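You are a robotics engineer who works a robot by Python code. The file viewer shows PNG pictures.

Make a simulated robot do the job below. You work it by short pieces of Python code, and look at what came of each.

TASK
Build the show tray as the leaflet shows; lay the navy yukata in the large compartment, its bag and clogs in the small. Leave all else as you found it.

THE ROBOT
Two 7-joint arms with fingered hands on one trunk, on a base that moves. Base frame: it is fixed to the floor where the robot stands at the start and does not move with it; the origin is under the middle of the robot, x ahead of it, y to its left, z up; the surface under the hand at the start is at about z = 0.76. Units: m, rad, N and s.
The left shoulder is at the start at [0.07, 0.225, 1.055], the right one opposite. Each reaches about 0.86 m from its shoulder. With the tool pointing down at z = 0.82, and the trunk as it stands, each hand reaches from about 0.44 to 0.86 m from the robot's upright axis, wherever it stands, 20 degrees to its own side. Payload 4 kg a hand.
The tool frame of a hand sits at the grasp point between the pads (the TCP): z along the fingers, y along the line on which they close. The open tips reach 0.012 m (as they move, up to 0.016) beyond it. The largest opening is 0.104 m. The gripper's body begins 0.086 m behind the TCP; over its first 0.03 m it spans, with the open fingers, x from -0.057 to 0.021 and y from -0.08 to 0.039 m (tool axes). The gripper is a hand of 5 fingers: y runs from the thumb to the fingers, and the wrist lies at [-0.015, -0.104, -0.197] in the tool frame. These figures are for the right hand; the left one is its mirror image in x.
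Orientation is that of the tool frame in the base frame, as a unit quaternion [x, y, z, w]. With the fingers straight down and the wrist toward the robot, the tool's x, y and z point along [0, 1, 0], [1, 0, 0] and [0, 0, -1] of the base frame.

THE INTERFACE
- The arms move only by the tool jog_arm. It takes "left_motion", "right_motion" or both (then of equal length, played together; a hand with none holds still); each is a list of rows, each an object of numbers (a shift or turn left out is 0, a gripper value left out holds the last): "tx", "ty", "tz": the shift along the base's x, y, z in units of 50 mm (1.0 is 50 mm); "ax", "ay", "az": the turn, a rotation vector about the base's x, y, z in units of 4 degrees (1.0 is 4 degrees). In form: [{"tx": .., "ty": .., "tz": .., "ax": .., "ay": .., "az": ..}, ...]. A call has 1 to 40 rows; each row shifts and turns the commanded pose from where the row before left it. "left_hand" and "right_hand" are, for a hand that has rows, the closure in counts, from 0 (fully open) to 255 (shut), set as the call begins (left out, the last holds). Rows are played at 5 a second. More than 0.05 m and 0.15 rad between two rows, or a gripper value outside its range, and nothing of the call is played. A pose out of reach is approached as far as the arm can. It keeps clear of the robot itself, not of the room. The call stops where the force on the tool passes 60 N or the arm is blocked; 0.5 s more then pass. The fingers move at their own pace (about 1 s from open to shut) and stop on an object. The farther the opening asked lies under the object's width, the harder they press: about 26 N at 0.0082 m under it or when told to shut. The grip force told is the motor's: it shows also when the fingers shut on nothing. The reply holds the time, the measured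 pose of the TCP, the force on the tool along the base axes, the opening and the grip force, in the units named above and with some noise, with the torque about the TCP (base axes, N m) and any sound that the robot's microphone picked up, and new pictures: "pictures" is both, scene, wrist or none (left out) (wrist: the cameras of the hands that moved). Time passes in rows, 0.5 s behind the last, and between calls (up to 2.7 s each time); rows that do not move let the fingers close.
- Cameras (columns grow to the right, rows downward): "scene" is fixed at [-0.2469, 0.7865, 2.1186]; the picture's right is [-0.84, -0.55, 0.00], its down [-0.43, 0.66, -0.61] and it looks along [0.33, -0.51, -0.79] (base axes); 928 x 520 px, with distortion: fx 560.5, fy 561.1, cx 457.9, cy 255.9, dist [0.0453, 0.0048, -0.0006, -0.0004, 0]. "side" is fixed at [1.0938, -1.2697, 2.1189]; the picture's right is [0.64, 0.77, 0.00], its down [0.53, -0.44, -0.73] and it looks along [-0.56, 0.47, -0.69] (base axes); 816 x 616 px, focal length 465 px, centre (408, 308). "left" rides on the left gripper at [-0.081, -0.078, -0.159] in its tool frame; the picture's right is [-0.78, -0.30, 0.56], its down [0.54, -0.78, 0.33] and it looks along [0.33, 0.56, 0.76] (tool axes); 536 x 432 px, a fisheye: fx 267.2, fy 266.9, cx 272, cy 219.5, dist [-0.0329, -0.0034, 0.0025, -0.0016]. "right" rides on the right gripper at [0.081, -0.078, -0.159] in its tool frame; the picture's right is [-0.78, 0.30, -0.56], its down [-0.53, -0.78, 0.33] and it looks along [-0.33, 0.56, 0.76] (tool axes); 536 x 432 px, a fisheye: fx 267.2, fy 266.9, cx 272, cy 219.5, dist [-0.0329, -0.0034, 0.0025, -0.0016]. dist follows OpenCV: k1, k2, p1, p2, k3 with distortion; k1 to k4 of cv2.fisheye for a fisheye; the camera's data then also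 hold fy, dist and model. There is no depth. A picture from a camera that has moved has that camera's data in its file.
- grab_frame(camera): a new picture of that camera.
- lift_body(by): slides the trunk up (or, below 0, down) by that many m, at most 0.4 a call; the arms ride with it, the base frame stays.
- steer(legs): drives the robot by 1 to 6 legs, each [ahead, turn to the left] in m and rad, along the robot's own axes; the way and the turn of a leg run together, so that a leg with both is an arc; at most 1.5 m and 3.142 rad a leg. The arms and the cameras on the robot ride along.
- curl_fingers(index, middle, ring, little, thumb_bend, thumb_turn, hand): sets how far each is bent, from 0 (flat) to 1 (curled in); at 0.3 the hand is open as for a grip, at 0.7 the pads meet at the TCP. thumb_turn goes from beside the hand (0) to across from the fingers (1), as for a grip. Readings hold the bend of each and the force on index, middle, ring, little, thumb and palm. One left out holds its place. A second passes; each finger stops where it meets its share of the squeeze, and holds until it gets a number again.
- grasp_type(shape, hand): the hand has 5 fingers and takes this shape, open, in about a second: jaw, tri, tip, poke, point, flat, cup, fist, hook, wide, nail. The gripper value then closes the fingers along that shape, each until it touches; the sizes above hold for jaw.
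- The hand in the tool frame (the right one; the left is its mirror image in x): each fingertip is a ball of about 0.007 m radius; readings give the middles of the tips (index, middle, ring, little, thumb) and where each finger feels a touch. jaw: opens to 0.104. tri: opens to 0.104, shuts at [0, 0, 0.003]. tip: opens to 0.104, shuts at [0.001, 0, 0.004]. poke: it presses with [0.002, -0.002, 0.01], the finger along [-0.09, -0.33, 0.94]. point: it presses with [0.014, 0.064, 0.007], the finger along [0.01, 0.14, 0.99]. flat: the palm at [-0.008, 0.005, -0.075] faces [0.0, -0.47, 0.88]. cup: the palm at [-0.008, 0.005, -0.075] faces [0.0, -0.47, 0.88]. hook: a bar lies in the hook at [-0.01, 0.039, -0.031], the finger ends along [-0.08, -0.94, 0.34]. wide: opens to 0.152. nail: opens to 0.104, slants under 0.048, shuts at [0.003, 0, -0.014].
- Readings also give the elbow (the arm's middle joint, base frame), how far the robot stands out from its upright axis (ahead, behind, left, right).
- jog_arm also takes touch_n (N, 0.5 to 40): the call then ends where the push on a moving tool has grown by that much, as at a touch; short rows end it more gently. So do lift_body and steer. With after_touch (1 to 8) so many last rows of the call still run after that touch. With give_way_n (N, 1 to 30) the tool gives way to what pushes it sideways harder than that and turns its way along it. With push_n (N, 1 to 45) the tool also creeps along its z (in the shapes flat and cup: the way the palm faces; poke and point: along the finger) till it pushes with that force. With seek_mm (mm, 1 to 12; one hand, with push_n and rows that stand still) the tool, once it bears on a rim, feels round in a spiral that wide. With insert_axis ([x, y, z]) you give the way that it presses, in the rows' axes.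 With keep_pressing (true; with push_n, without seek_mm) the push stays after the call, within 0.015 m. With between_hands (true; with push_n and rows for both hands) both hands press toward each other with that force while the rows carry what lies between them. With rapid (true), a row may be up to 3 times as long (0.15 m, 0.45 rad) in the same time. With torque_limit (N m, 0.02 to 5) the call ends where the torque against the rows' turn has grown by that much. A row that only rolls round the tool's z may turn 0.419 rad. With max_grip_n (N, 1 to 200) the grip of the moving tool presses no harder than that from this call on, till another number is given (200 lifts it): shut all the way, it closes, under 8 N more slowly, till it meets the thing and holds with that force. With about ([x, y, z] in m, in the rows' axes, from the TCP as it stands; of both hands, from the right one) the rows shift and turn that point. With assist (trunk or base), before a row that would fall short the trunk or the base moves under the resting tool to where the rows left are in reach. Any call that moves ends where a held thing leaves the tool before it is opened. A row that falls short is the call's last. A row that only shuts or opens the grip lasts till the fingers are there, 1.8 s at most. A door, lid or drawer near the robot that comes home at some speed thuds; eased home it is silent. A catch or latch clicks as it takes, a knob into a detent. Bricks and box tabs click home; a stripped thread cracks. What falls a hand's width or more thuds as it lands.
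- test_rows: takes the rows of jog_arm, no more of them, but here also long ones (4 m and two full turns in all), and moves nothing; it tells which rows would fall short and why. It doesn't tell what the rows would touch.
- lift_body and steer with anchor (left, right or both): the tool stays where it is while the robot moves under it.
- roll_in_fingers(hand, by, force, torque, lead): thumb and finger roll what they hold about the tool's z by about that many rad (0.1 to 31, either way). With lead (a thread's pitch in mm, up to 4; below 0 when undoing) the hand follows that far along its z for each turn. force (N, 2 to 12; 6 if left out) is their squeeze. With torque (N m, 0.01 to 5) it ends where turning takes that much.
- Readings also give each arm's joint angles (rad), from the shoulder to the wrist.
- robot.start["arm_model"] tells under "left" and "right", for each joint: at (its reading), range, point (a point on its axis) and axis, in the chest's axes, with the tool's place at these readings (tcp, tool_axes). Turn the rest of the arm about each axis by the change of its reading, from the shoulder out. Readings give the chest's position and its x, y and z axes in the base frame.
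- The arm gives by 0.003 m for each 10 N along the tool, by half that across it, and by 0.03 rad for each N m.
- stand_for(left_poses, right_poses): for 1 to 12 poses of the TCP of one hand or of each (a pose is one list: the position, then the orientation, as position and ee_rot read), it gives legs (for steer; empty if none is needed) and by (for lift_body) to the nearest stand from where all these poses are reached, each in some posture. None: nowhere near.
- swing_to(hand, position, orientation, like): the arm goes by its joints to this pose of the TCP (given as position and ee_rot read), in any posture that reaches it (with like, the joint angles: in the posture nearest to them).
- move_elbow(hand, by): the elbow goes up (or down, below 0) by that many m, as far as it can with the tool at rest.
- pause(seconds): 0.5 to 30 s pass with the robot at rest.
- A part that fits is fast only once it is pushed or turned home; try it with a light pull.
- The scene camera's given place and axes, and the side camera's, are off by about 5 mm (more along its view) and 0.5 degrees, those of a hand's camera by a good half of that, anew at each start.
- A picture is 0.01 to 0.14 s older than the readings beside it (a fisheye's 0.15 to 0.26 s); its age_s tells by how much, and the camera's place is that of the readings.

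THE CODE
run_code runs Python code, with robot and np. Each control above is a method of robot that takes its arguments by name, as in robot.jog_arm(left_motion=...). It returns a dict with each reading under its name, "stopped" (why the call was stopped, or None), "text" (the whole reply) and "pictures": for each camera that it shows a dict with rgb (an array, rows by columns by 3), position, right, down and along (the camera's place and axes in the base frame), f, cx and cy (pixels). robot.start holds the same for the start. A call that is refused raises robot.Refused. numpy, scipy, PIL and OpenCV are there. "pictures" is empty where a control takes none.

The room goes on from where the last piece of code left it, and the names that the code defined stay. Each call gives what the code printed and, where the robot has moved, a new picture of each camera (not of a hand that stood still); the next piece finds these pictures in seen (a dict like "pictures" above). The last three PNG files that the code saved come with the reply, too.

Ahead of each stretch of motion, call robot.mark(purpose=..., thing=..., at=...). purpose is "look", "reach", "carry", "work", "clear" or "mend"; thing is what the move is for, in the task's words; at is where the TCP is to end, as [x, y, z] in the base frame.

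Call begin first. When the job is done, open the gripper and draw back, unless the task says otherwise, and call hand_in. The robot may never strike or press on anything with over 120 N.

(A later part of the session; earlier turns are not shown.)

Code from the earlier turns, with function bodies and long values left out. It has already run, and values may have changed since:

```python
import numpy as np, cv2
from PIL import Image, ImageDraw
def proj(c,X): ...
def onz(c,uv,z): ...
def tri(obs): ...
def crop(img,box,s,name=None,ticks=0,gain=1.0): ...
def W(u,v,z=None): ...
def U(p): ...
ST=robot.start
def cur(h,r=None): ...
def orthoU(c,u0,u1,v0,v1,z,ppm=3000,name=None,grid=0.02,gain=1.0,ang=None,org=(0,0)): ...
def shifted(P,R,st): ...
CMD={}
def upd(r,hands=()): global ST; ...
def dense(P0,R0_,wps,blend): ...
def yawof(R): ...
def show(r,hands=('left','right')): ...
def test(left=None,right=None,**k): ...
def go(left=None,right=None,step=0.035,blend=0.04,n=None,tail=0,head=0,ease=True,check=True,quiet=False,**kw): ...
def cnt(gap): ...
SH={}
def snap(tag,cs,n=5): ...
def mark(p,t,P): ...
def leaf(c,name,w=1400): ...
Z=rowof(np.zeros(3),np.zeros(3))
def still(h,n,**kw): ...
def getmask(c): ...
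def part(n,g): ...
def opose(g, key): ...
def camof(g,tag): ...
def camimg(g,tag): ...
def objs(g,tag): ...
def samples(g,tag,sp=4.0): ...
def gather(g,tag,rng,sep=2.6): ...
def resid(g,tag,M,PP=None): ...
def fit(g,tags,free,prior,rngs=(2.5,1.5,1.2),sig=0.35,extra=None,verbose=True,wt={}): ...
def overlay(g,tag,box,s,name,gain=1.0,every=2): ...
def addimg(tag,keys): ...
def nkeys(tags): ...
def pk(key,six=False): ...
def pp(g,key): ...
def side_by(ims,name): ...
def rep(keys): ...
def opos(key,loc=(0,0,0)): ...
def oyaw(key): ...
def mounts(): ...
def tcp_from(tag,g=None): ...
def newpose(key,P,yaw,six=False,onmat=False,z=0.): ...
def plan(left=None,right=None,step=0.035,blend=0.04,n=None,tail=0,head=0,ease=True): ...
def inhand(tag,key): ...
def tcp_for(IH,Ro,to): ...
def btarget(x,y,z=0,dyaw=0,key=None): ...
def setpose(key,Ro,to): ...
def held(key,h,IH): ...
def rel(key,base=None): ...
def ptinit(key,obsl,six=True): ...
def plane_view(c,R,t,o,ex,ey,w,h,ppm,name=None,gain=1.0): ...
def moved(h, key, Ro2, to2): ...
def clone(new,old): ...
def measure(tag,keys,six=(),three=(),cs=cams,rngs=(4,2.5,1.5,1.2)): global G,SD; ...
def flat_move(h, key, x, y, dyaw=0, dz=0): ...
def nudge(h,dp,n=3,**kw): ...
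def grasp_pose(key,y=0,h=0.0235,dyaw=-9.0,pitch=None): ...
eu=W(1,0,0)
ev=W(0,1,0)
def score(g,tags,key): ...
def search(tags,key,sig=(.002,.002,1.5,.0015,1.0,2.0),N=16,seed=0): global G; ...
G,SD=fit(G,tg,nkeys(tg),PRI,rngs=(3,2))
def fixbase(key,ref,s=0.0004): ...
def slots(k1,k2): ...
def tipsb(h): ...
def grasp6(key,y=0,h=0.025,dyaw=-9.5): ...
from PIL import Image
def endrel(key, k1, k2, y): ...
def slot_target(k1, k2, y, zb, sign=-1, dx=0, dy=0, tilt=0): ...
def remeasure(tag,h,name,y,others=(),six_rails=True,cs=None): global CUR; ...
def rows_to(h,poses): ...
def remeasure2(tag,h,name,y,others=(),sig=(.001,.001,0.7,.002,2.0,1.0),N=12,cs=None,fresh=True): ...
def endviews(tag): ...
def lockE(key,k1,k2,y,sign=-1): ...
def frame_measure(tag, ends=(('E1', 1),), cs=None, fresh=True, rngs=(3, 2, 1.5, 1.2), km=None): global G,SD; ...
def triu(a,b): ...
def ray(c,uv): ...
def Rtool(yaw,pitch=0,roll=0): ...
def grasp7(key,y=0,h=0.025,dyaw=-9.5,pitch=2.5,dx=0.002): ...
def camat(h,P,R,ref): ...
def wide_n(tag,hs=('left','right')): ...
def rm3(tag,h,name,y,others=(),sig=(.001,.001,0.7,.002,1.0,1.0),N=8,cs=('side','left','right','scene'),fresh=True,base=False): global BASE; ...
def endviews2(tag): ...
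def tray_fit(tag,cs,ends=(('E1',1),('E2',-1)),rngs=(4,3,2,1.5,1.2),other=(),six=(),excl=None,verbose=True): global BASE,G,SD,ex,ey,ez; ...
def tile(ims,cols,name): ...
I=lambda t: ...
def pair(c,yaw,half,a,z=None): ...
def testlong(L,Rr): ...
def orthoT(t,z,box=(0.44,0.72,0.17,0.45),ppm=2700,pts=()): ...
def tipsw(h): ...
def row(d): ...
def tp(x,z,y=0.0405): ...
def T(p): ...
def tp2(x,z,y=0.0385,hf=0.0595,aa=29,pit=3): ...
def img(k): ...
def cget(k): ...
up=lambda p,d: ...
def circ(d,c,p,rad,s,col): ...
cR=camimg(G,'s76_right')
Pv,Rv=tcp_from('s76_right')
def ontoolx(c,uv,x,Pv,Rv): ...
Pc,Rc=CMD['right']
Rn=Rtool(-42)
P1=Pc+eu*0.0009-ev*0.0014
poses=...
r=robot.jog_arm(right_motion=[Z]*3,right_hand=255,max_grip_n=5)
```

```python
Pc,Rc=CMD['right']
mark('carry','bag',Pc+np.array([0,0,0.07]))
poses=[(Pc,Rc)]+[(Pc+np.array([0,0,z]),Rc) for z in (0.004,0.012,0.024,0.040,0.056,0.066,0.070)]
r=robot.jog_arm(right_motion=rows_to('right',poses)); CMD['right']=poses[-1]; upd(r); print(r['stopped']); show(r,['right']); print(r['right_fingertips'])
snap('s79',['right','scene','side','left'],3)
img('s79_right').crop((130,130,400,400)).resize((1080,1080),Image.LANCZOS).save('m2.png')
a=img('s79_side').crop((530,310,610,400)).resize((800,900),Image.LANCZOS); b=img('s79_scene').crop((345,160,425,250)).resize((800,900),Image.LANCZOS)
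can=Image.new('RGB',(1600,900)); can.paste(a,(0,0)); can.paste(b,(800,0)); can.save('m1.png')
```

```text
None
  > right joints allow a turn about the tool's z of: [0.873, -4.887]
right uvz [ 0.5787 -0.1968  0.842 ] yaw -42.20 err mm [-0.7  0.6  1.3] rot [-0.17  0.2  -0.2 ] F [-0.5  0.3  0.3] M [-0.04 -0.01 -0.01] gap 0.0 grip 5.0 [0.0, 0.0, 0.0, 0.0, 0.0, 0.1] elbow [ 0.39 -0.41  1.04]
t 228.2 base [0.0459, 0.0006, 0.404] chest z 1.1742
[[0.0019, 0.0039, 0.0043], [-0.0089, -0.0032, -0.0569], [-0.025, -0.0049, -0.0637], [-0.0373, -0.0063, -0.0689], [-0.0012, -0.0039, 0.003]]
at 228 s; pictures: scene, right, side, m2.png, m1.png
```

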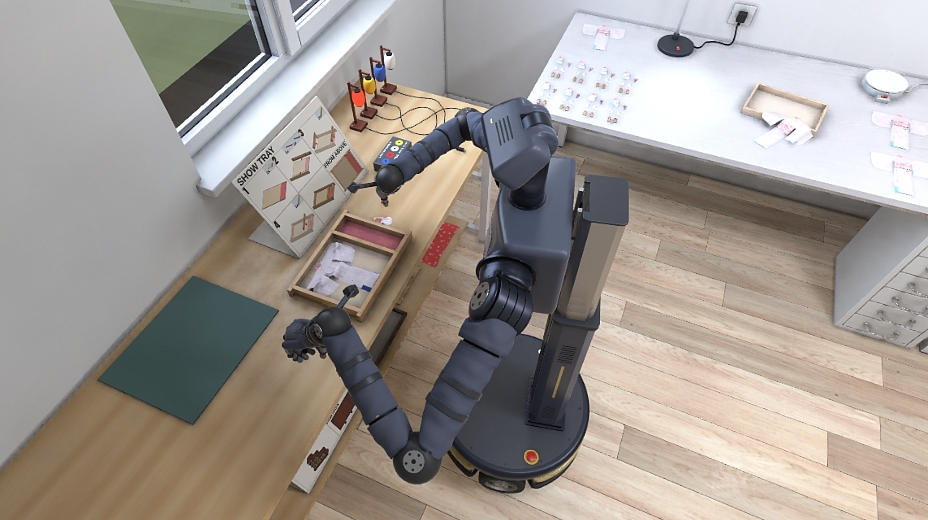

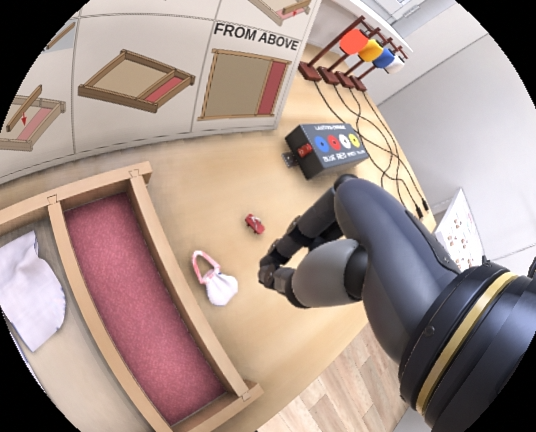

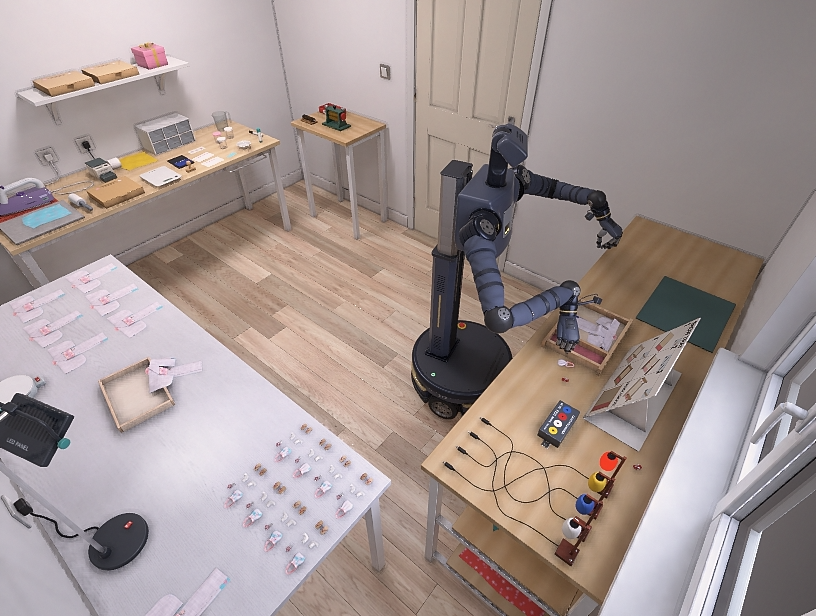

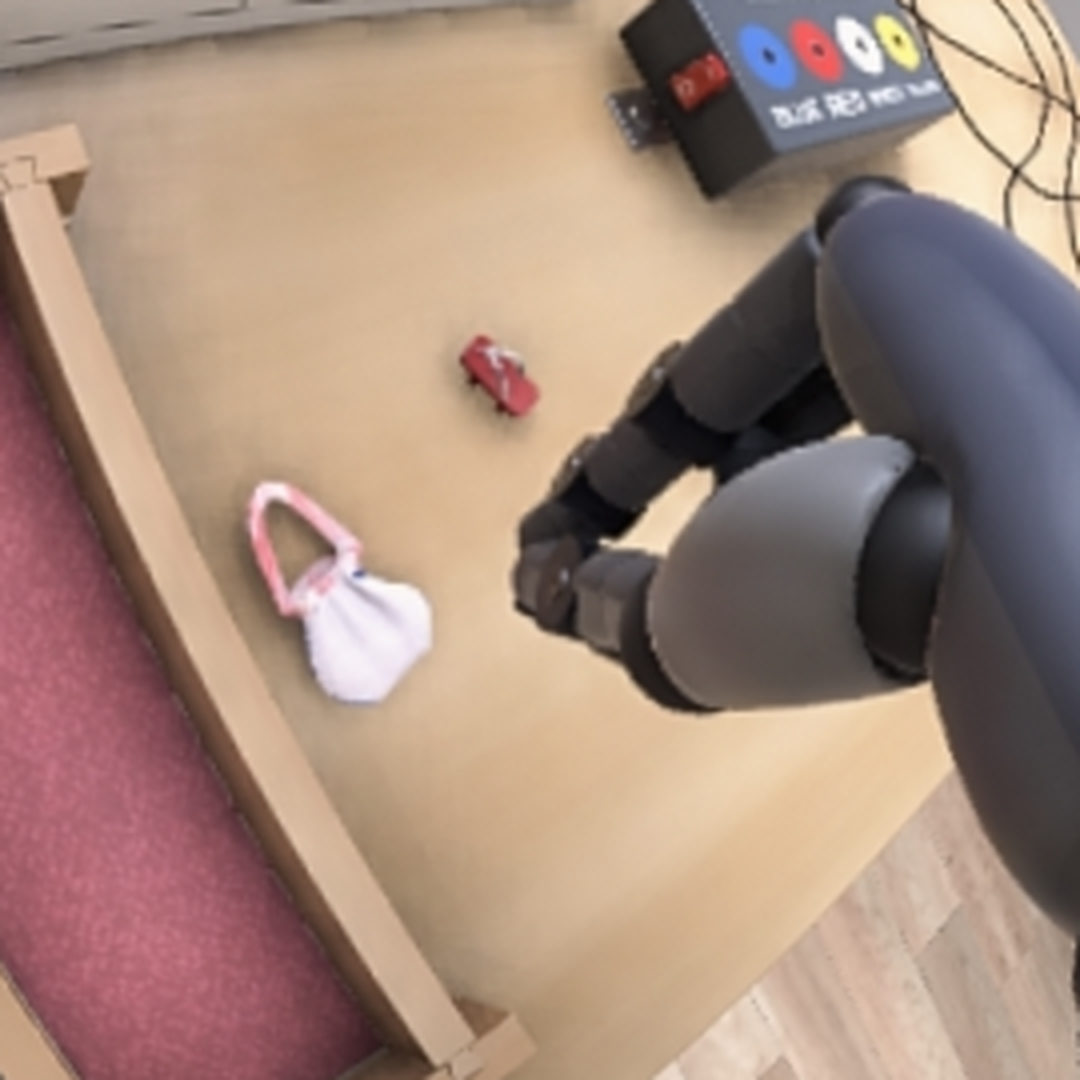

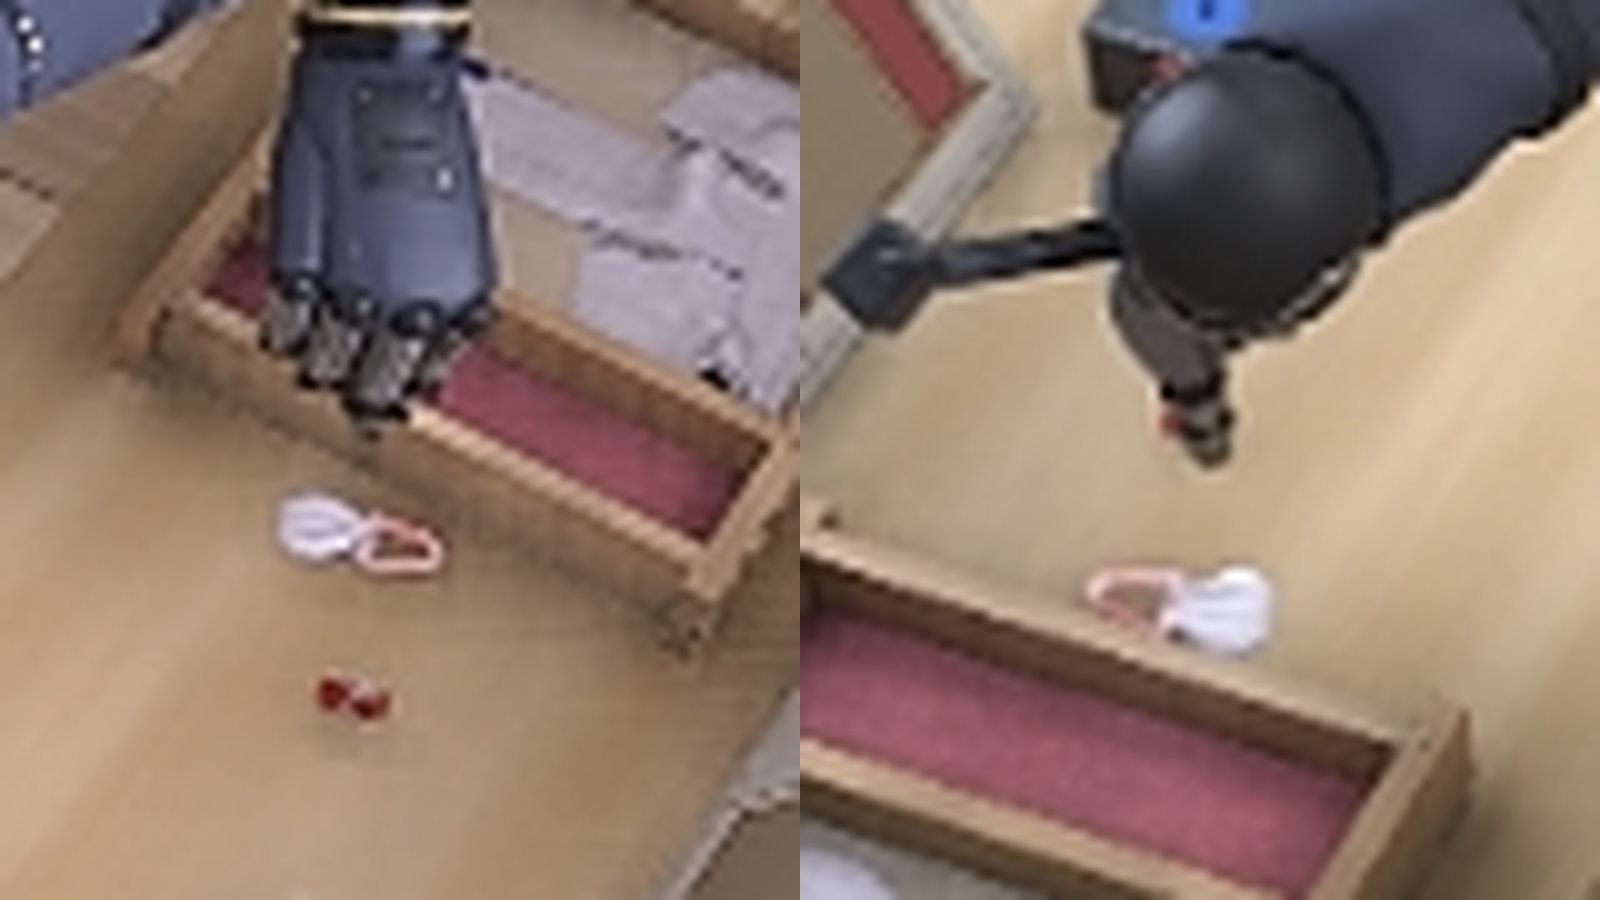

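```python
addimg('s79_right',['mat@0']); cR=camimg(G,'s79_right'); Pv,Rv=tcp_from('s79_right'); print(U(Pv),U(cur('right')[0]),U(CMD['right'][0]))
orthoU(cR,0.54,0.65,-0.28,-0.13,0.7635,7000,None,0.01).save('m1.png')
mark('mend','bag',W(0.582,-0.19,0.772))
r=robot.grasp_type(shape='tri',hand='right'); upd(r); show(r,['right']); print(r['right_bend'],r['right_fingertips'])
```

```text
[ 0.5801 -0.196   0.8446] [ 0.5787 -0.1968  0.842 ] [ 0.5794 -0.1974  0.8407]
right uvz [ 0.5788 -0.1966  0.8417] yaw -42.20 err mm [-0.6  0.8  1. ] rot [-0.17  0.2  -0.2 ] F [ 0.1 -0.4  1.2] M [0.02 0.01 0.  ] gap 0.0949 grip 0.1 [0.0, 0.0, 0.0, 0.0, 0.0, 0.1] elbow [ 0.39 -0.41  1.04]
t 229.2 base [0.0459, 0.0006, 0.404] chest z 1.1742
[0.34, 0.37, 0.97, 0.98, 0.33, 0.99] [[0.0066, 0.0525, 0.0051], [-0.0093, 0.0502, 0.0039], [-0.0253, -0.0064, -0.0597], [-0.0369, -0.0063, -0.0655], [0.0002, -0.0561, 0.003]]
at 229 s; pictures: scene, right, side, m1.png
```

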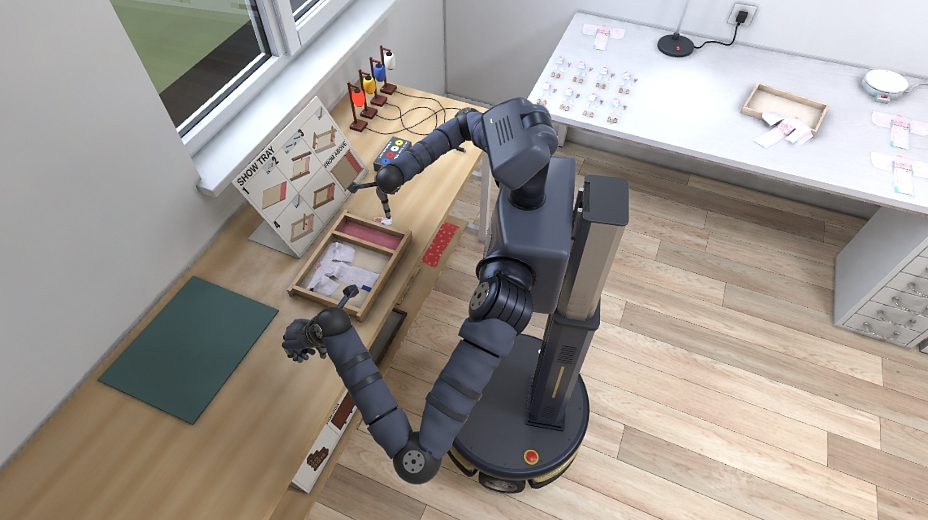

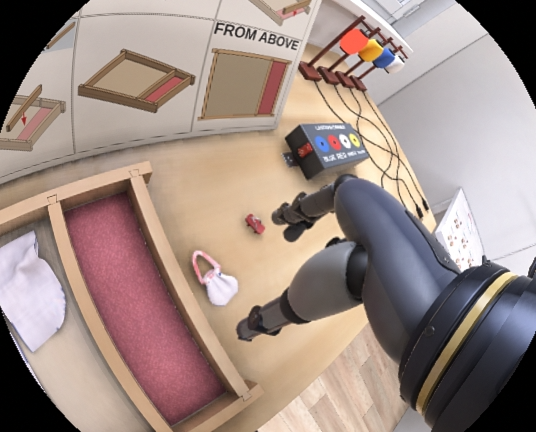

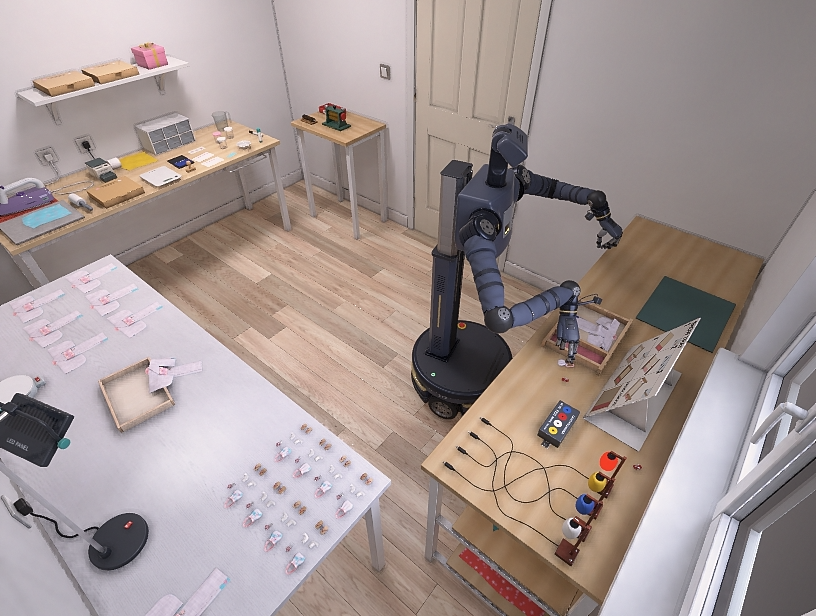

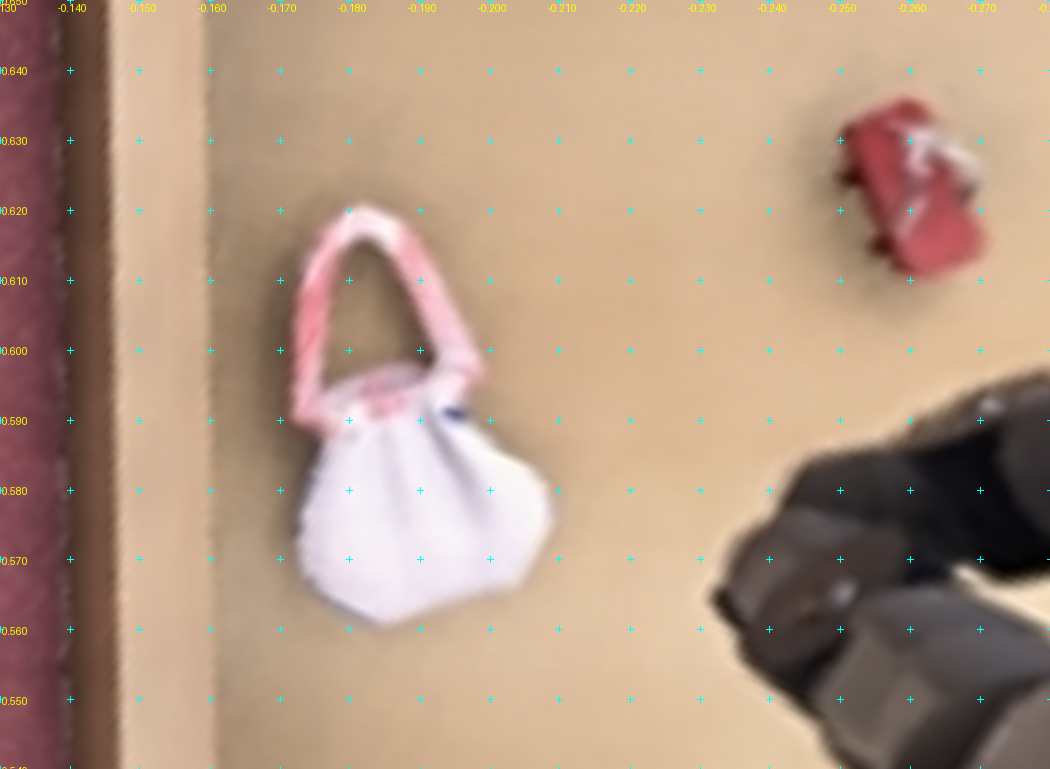

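```python
Pb=W(0.5815,-0.1878,0.7795); Rb=Rtool(21,2.5)
mark('mend','bag',Pb-np.array([0,0,0.007]))
r=go(right=[(np.array([Pb[0],Pb[1],0.815]),Rtool(15,2.5)),(Pb,Rb)],step=0.02,blend=0.01,right_hand=203,max_grip_n=200)
print(r['right_fingertips'])
snap('s80',['right'],3); addimg('s80_right',['mat@0']); cR=camimg(G,'s80_right'); Pv,Rv=tcp_from('s80_right')
tips=np.array(ST['right_fingertips'])@Rv.T+Pv
print(np.round([U(p) for p in tips],4))
m1=orthoU(cR,0.54,0.64,-0.25,-0.13,0.7635,7000,None,0.01); d=ImageDraw.Draw(m1)
for p in tips[[0,1,4]]:
    u=U(p); X,Y=(-0.13-u[1])*7000,(0.64-u[0])*7000; d.ellipse([X-49,Y-49,X+49,Y+49],outline=(0,0,255))
m1.save('m1.png'); img('s80_right').crop((130,130,400,400)).resize((1080,1080),Image.LANCZOS).save('m2.png')
```

```text
> right joints allow a turn about the tool's z of: [2.094, -0.524]
right uvz [ 0.5806 -0.1885  0.7811] yaw 21.20 err mm [-0.9 -0.7  1.6] rot [-0.54  0.11  0.18] F [0.6 0.2 0.4] M [ 0.    0.   -0.01] gap 0.0202 grip 0.1 [0.1, 0.0, 0.0, 0.1, 0.1, 0.1] elbow [ 0.33 -0.47  1.09]
t 233.8 base [0.0459, 0.0006, 0.404] chest z 1.1705
[[0.0097, 0.0168, 0.0031], [-0.0092, 0.0182, 0.0046], [-0.0259, -0.0073, -0.0557], [-0.0356, -0.0079, -0.0624], [0.0, -0.0191, 0.0031]]
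[[ 0.5952 -0.1747  0.7797]
 [ 0.6001 -0.193   0.7783]
 [ 0.5757 -0.2143  0.8376]
 [ 0.5767 -0.224   0.8443]
 [ 0.5617 -0.1909  0.7782]]
at 234 s; pictures: scene, right, side, m1.png, m2.png
```

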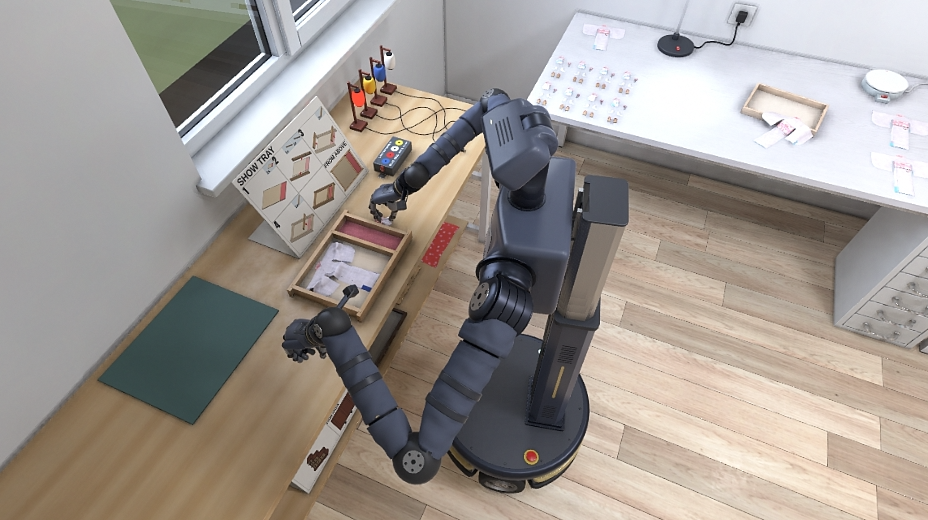

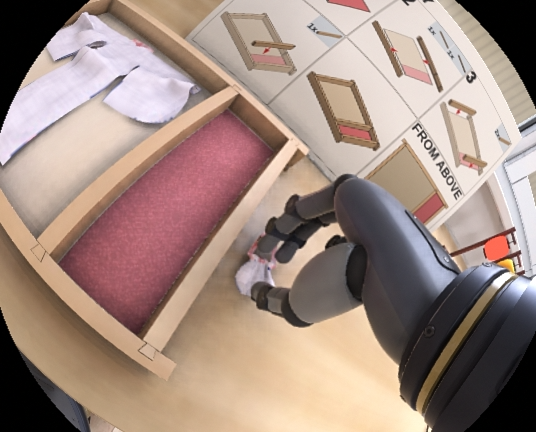

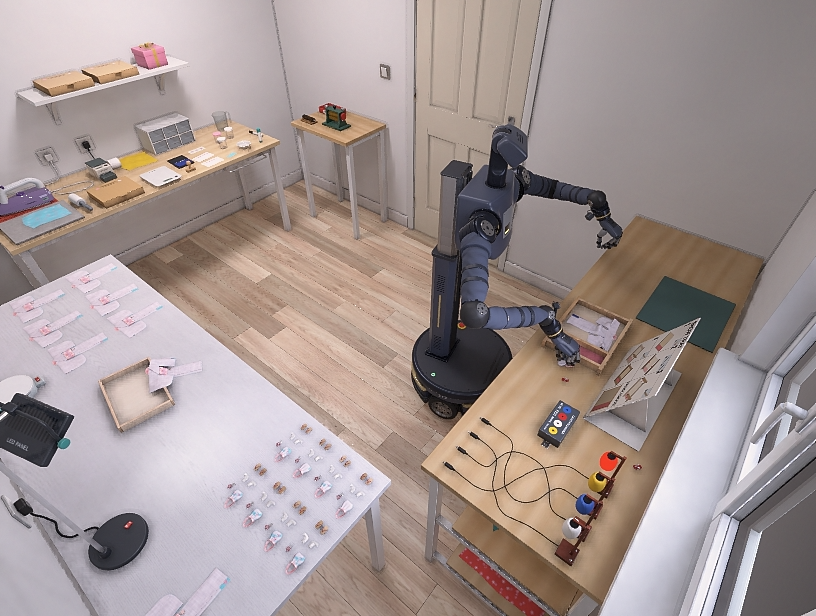

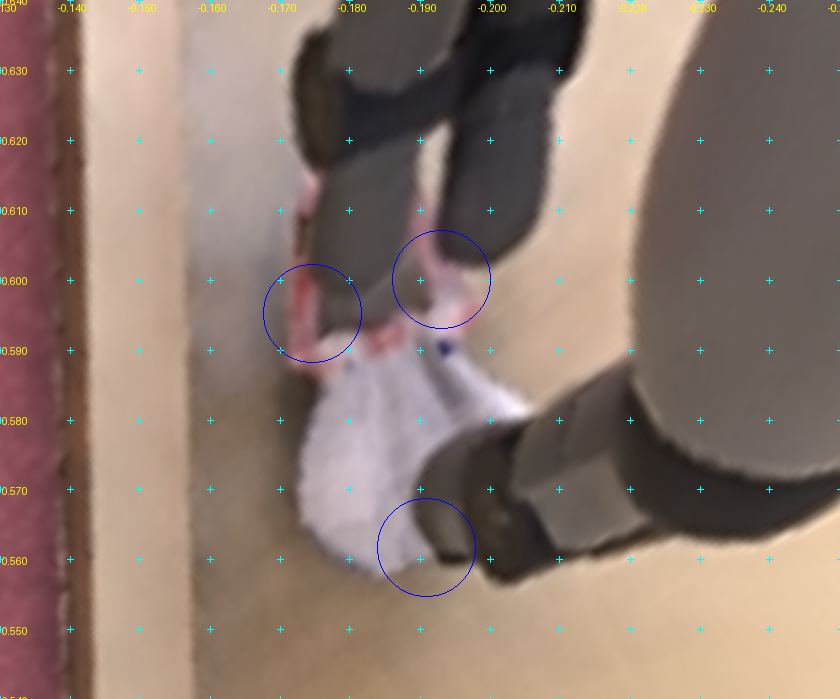

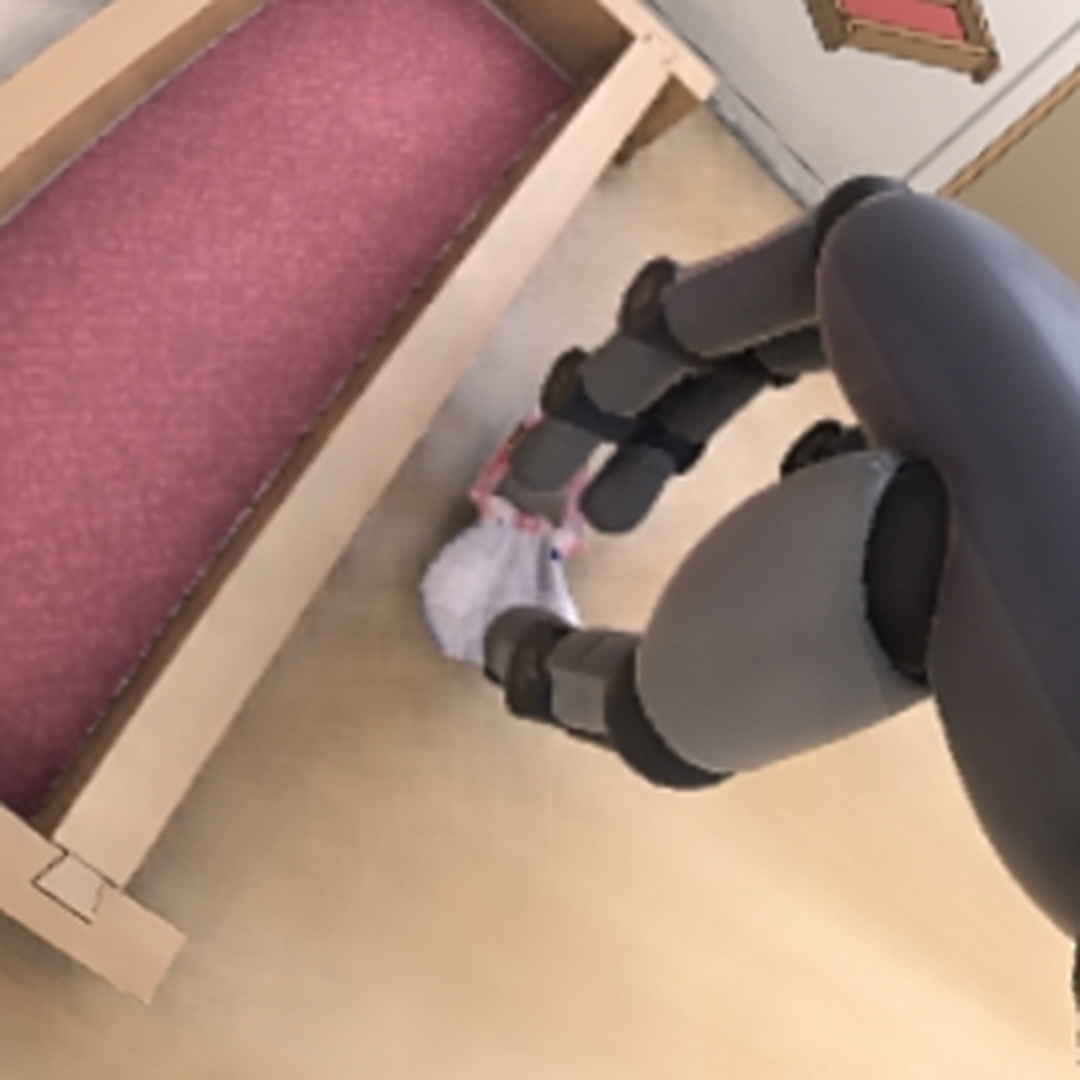

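```python
r=still('right',4,push_n=4); print(r['right_fingertips'],r['right_finger forces'])
snap('s81',['right'],2)
r=robot.jog_arm(right_motion=[Z]*4,right_hand=255,push_n=4); upd(r); show(r,['right']); print(r['right_fingertips'],r['right_bend'])
CMD['right']=(np.array([CMD['right'][0][0],CMD['right'][0][1],cur('right')[0][2]-0.002]),CMD['right'][1])
snap('s82',['right'],3)
a=img('s81_right').crop((190,190,350,350)).resize((880,880),Image.LANCZOS); b=img('s82_right').crop((190,190,350,350)).resize((880,880),Image.LANCZOS)
can=Image.new('RGB',(1760,880)); can.paste(a,(0,0)); can.paste(b,(880,0)); can.save('m1.png')
```

```text
> right joints allow a turn about the tool's z of: [2.094, -0.524]
right uvz [ 0.5812 -0.1869  0.7749] yaw 21.04 err mm [-0.3  0.9 -4.6] rot [-0.38  0.11  0.02] F [-0.1  0.3  0.4] M [-0.01  0.01  0.01] gap 0.0202 grip 0.1 [0.0, 0.1, 0.0, 0.1, 0.1, 0.0] elbow [ 0.34 -0.48  1.08]
t 234.9 base [0.0459, 0.0006, 0.404] chest z 1.1705
[[0.0097, 0.0168, 0.0031], [-0.0092, 0.0182, 0.0046], [-0.0259, -0.0073, -0.0557], [-0.0356, -0.0079, -0.0624], [0.0, -0.0191, 0.0031]] [0.0, 0.1, 0.0, 0.1, 0.1, 0.0]
  > right joints allow a turn about the tool's z of: [2.094, -0.524]
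right uvz [ 0.5799 -0.1884  0.7716] yaw 21.04 err mm [-1.3 -1.5 -3.3] rot [-0.46  0.02  0.02] F [-0.1  0.3  2. ] M [-0.03  0.03  0.  ] gap 0.0 grip 26.9 [0.0, 0.0, 0.0, 0.0, 0.1, 0.0] elbow [ 0.33 -0.48  1.08]
t 236.8 base [0.0459, 0.0006, 0.404] chest z 1.1705
[[0.008, -0.0017, 0.0019], [-0.0088, 0.0003, 0.0031], [-0.0247, -0.0065, -0.0601], [-0.036, -0.0072, -0.0661], [-0.0006, 0.0017, 0.0012]] [0.72, 0.72, 0.98, 0.99, 0.7, 1.0]
at 237 s; pictures: scene, right, side, m1.png
```

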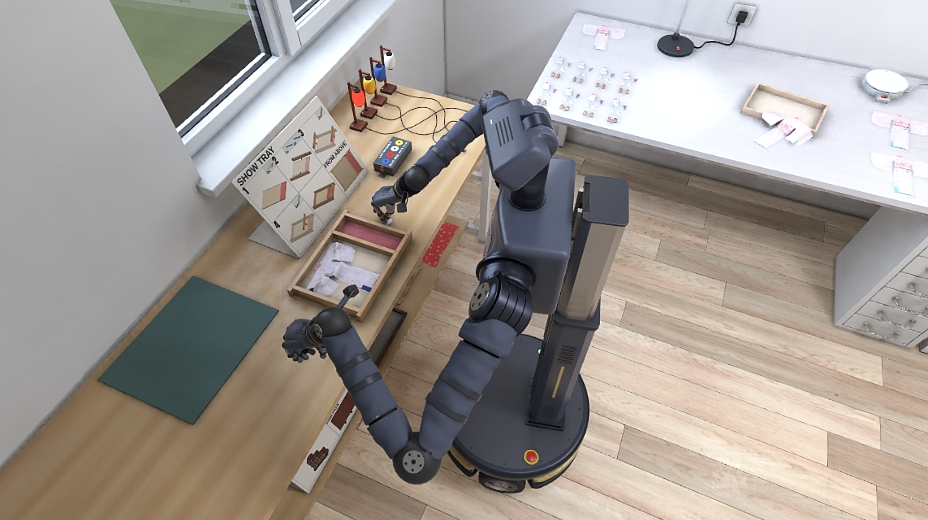

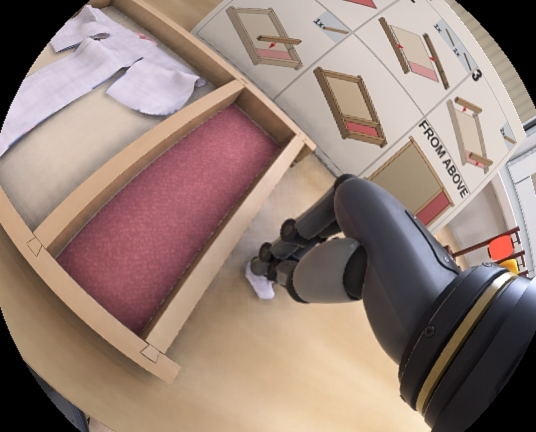

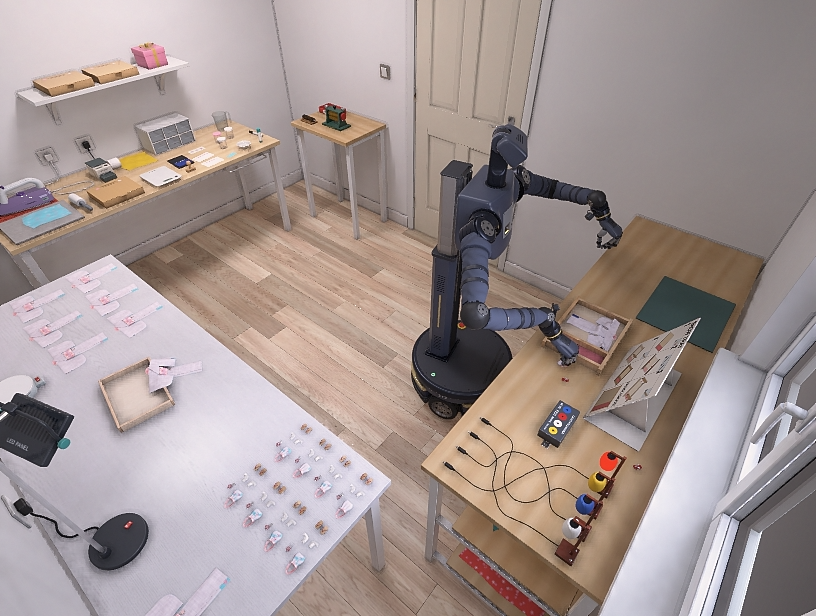

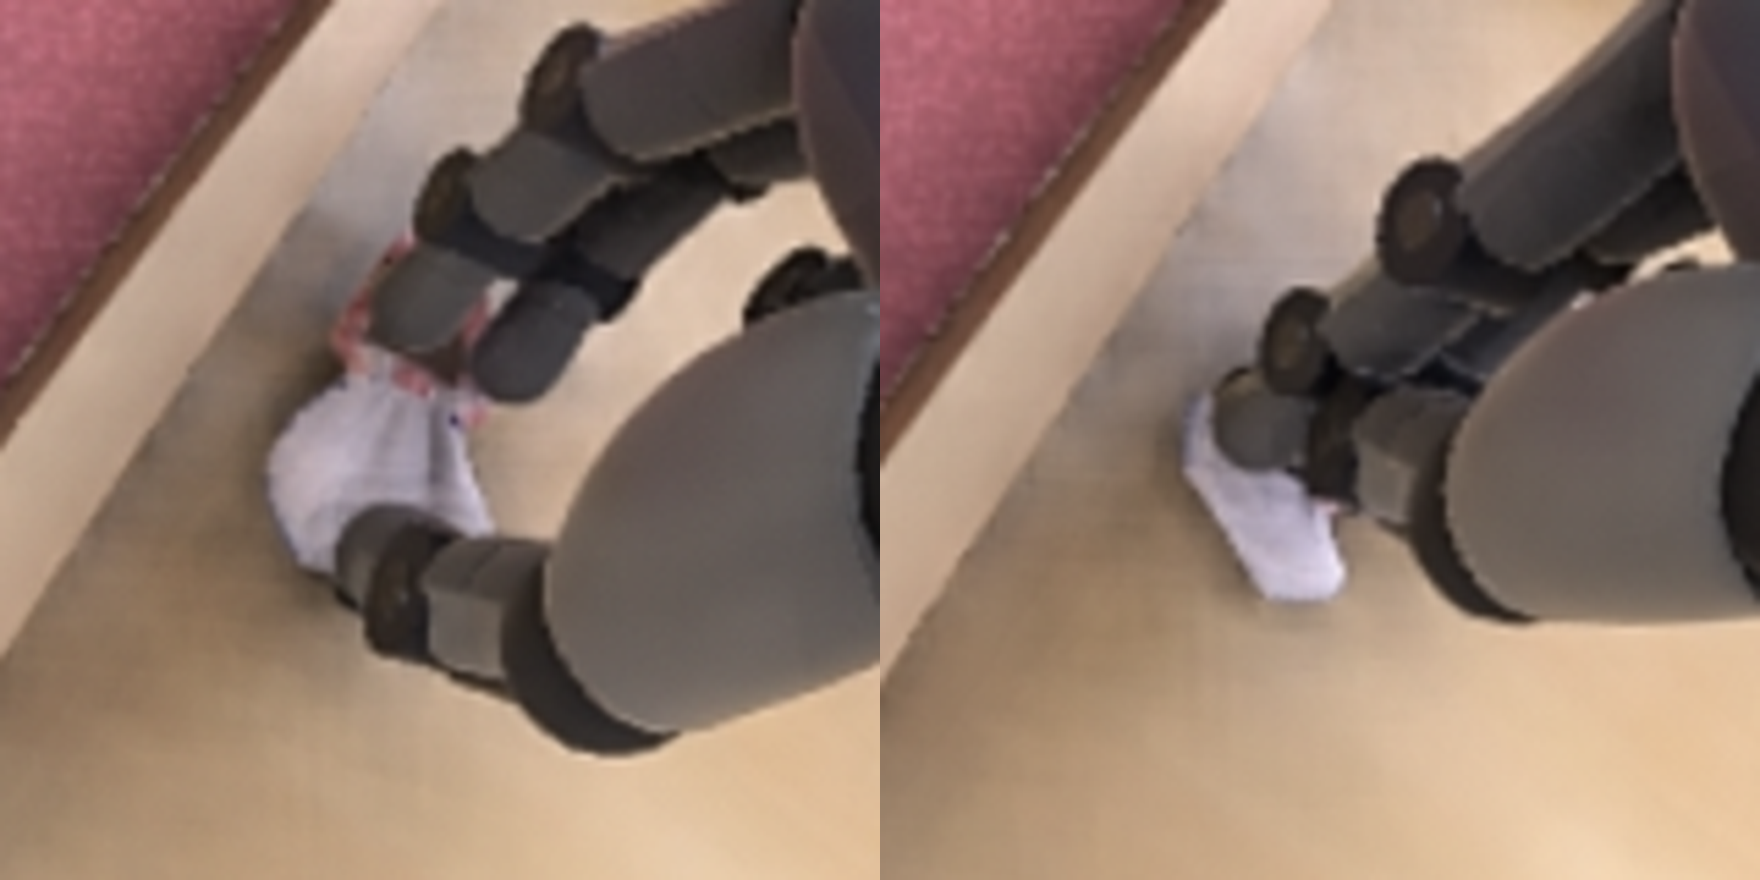

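```python
Pc,Rc=CMD['right']
mark('carry','bag',Pc+np.array([0,0,0.025]))
poses=[(Pc+np.array([0,0,z]),Rc) for z in (0.004,0.010,0.017,0.022)]
r=robot.jog_arm(right_motion=rows_to('right',poses)); CMD['right']=poses[-1]; upd(r); print(r['stopped']); show(r,['right']); print(r['right_fingertips'])
snap('s83',['right','scene','side'],3)
img('s83_right').crop((190,190,350,350)).resize((880,880),Image.LANCZOS).save('m2.png')
a=img('s83_side').crop((530,310,610,400)).resize((800,900),Image.LANCZOS); b=img('s83_scene').crop((345,160,425,250)).resize((800,900),Image.LANCZOS)
can=Image.new('RGB',(1600,900)); can.paste(a,(0,0)); can.paste(b,(800,0)); can.save('m1.png')
```

```text
None
  > right joints allow a turn about the tool's z of: [2.094, -0.524]
right uvz [ 0.5798 -0.1873  0.7937] yaw 21.04 err mm [-1.4 -0.4  2.1] rot [-0.46  0.02  0.02] F [0.5 0.1 0.3] M [ 0.01 -0.   -0.02] gap 0.0 grip 26.0 [0.1, 0.1, 0.0, 0.0, 0.1, 0.0] elbow [ 0.33 -0.48  1.09]
t 238.1 base [0.0459, 0.0006, 0.404] chest z 1.1705
[[0.0085, 0.0012, 0.0047], [-0.0094, 0.0027, 0.0041], [-0.0246, -0.0069, -0.06], [-0.0357, -0.0085, -0.066], [-0.0009, 0.0004, 0.0028]]
at 239 s; pictures: scene, right, side, m2.png, m1.png
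```

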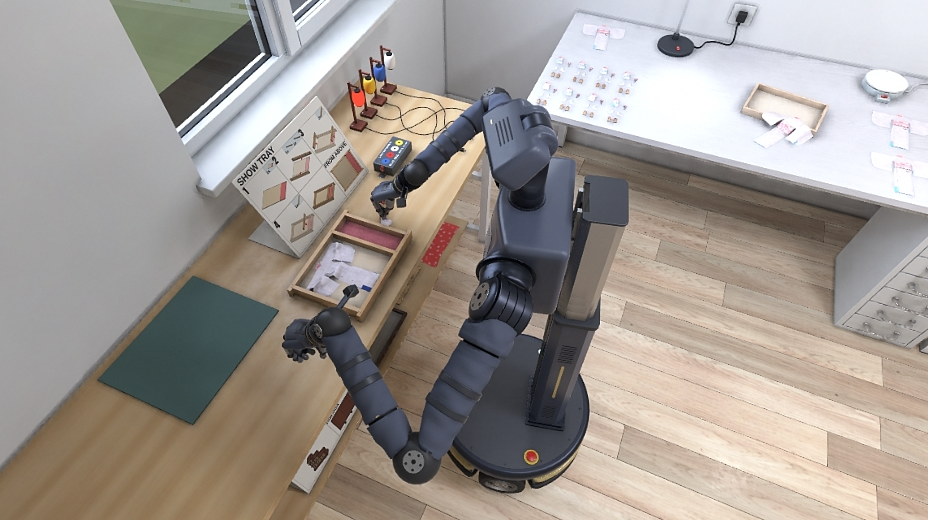

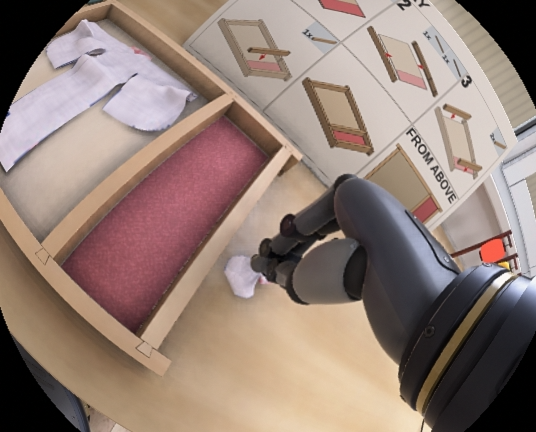

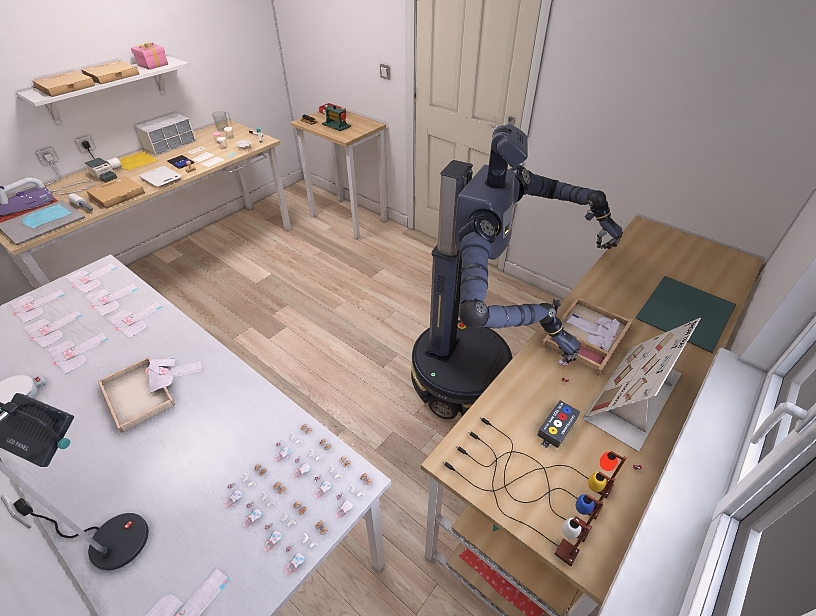

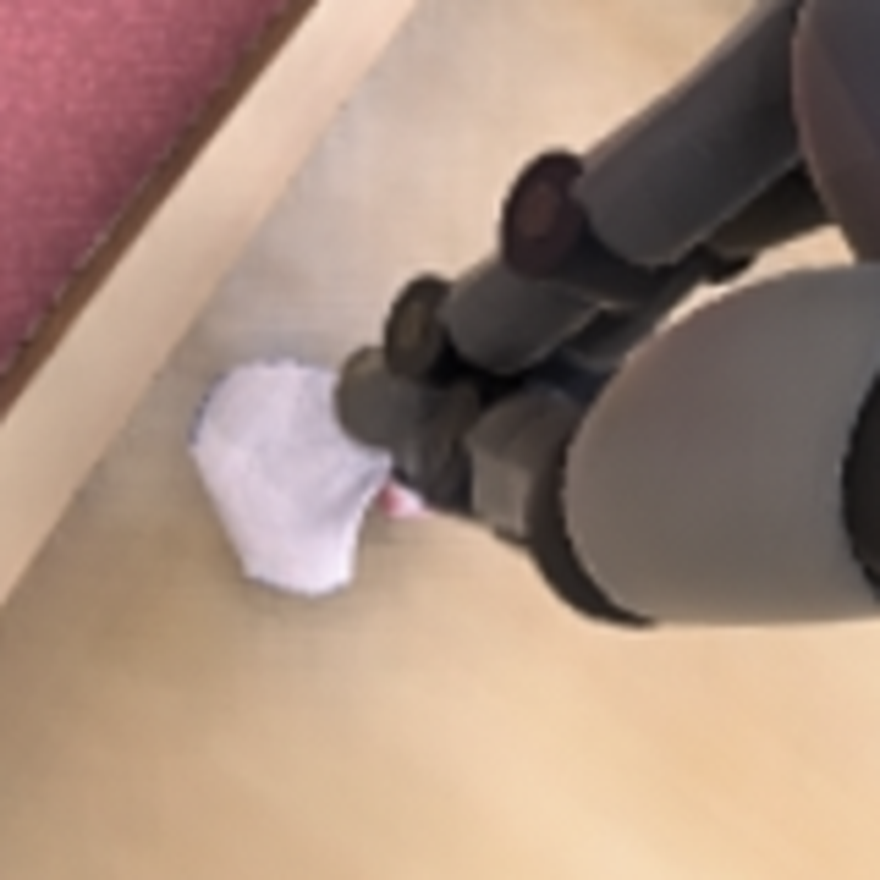

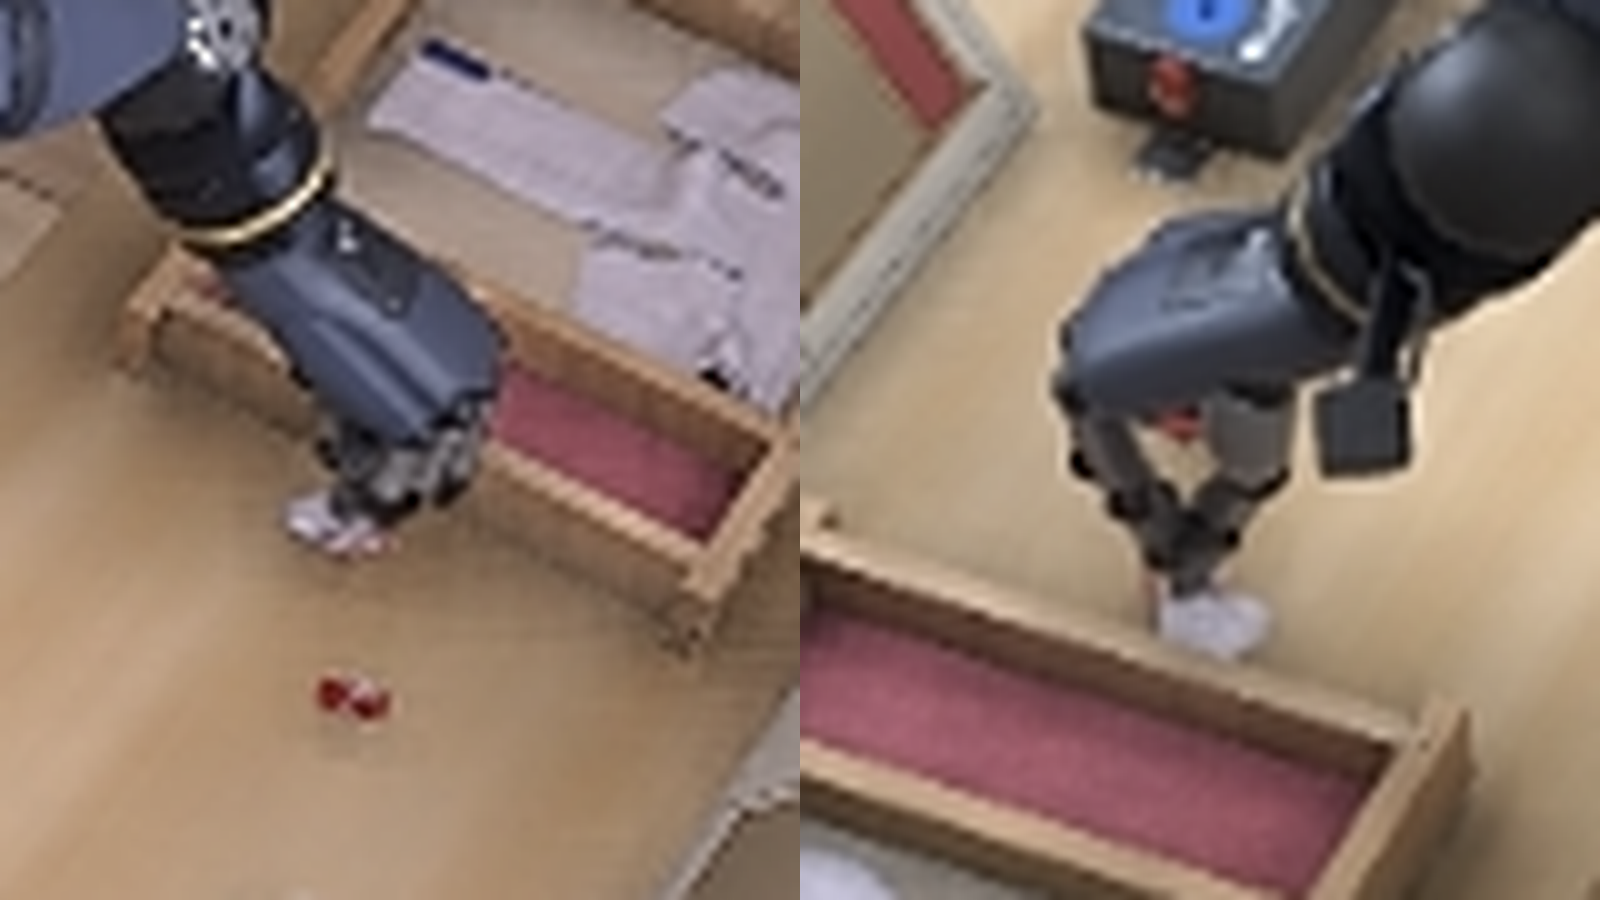

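```python
addimg('s83_right',['mat@0']); cR=camimg(G,'s83_right'); cS=camimg(G,'s83_side'); cC=camimg(G,'s83_scene')
snap('s84',['right','scene','side'],8)
a=crop(SH['s84_side']['rgb'],(548,340,584,376),24,None,2); b=crop(SH['s84_scene']['rgb'],(368,200,404,236),24,None,2)
can=Image.new('RGB',(a.size[0]*2,a.size[1])); can.paste(a,(0,0)); can.paste(b,(a.size[0],0)); can.save('m1.png')
crop(SH['s84_right']['rgb'],(215,235,295,315),12,'m2.png',5)
for nm,o in (('corner',[(cR,(246,297.5)),(cS,(558.5,361.5)),(cC,(391.5,221.5))]),('centre',[(cR,(240.9,277.3)),(cS,(561.5,360.5)),(cC,(386,222))])):
    p,res=tri(o); print(nm,U(p),res)
Pv,Rv=tcp_from('s83_right'); print(U(Pv))
for p in np.array(ST['right_fingertips'])[[0,1,4]]@Rv.T+Pv: print(proj(cS,p),proj(cC,p))
```

```text
corner [ 0.5641 -0.1937  0.7622] [array([-0.9,  0.7]), array([-0.4, -0. ]), array([-0.6, -0.3])]
centre [ 0.5742 -0.1818  0.765 ] [array([0.8, 2. ]), array([ 0.7, -0.1]), array([0.3, 0.3])]
[ 0.5817 -0.1864  0.7948]
[565.9832 356.4215] [382.8118 217.2549]
[565.1535 359.646 ] [383.9987 212.9096]
[565.2038 357.6793] [383.8856 214.7323]
at 239 s; pictures: m1.png, m2.png
```

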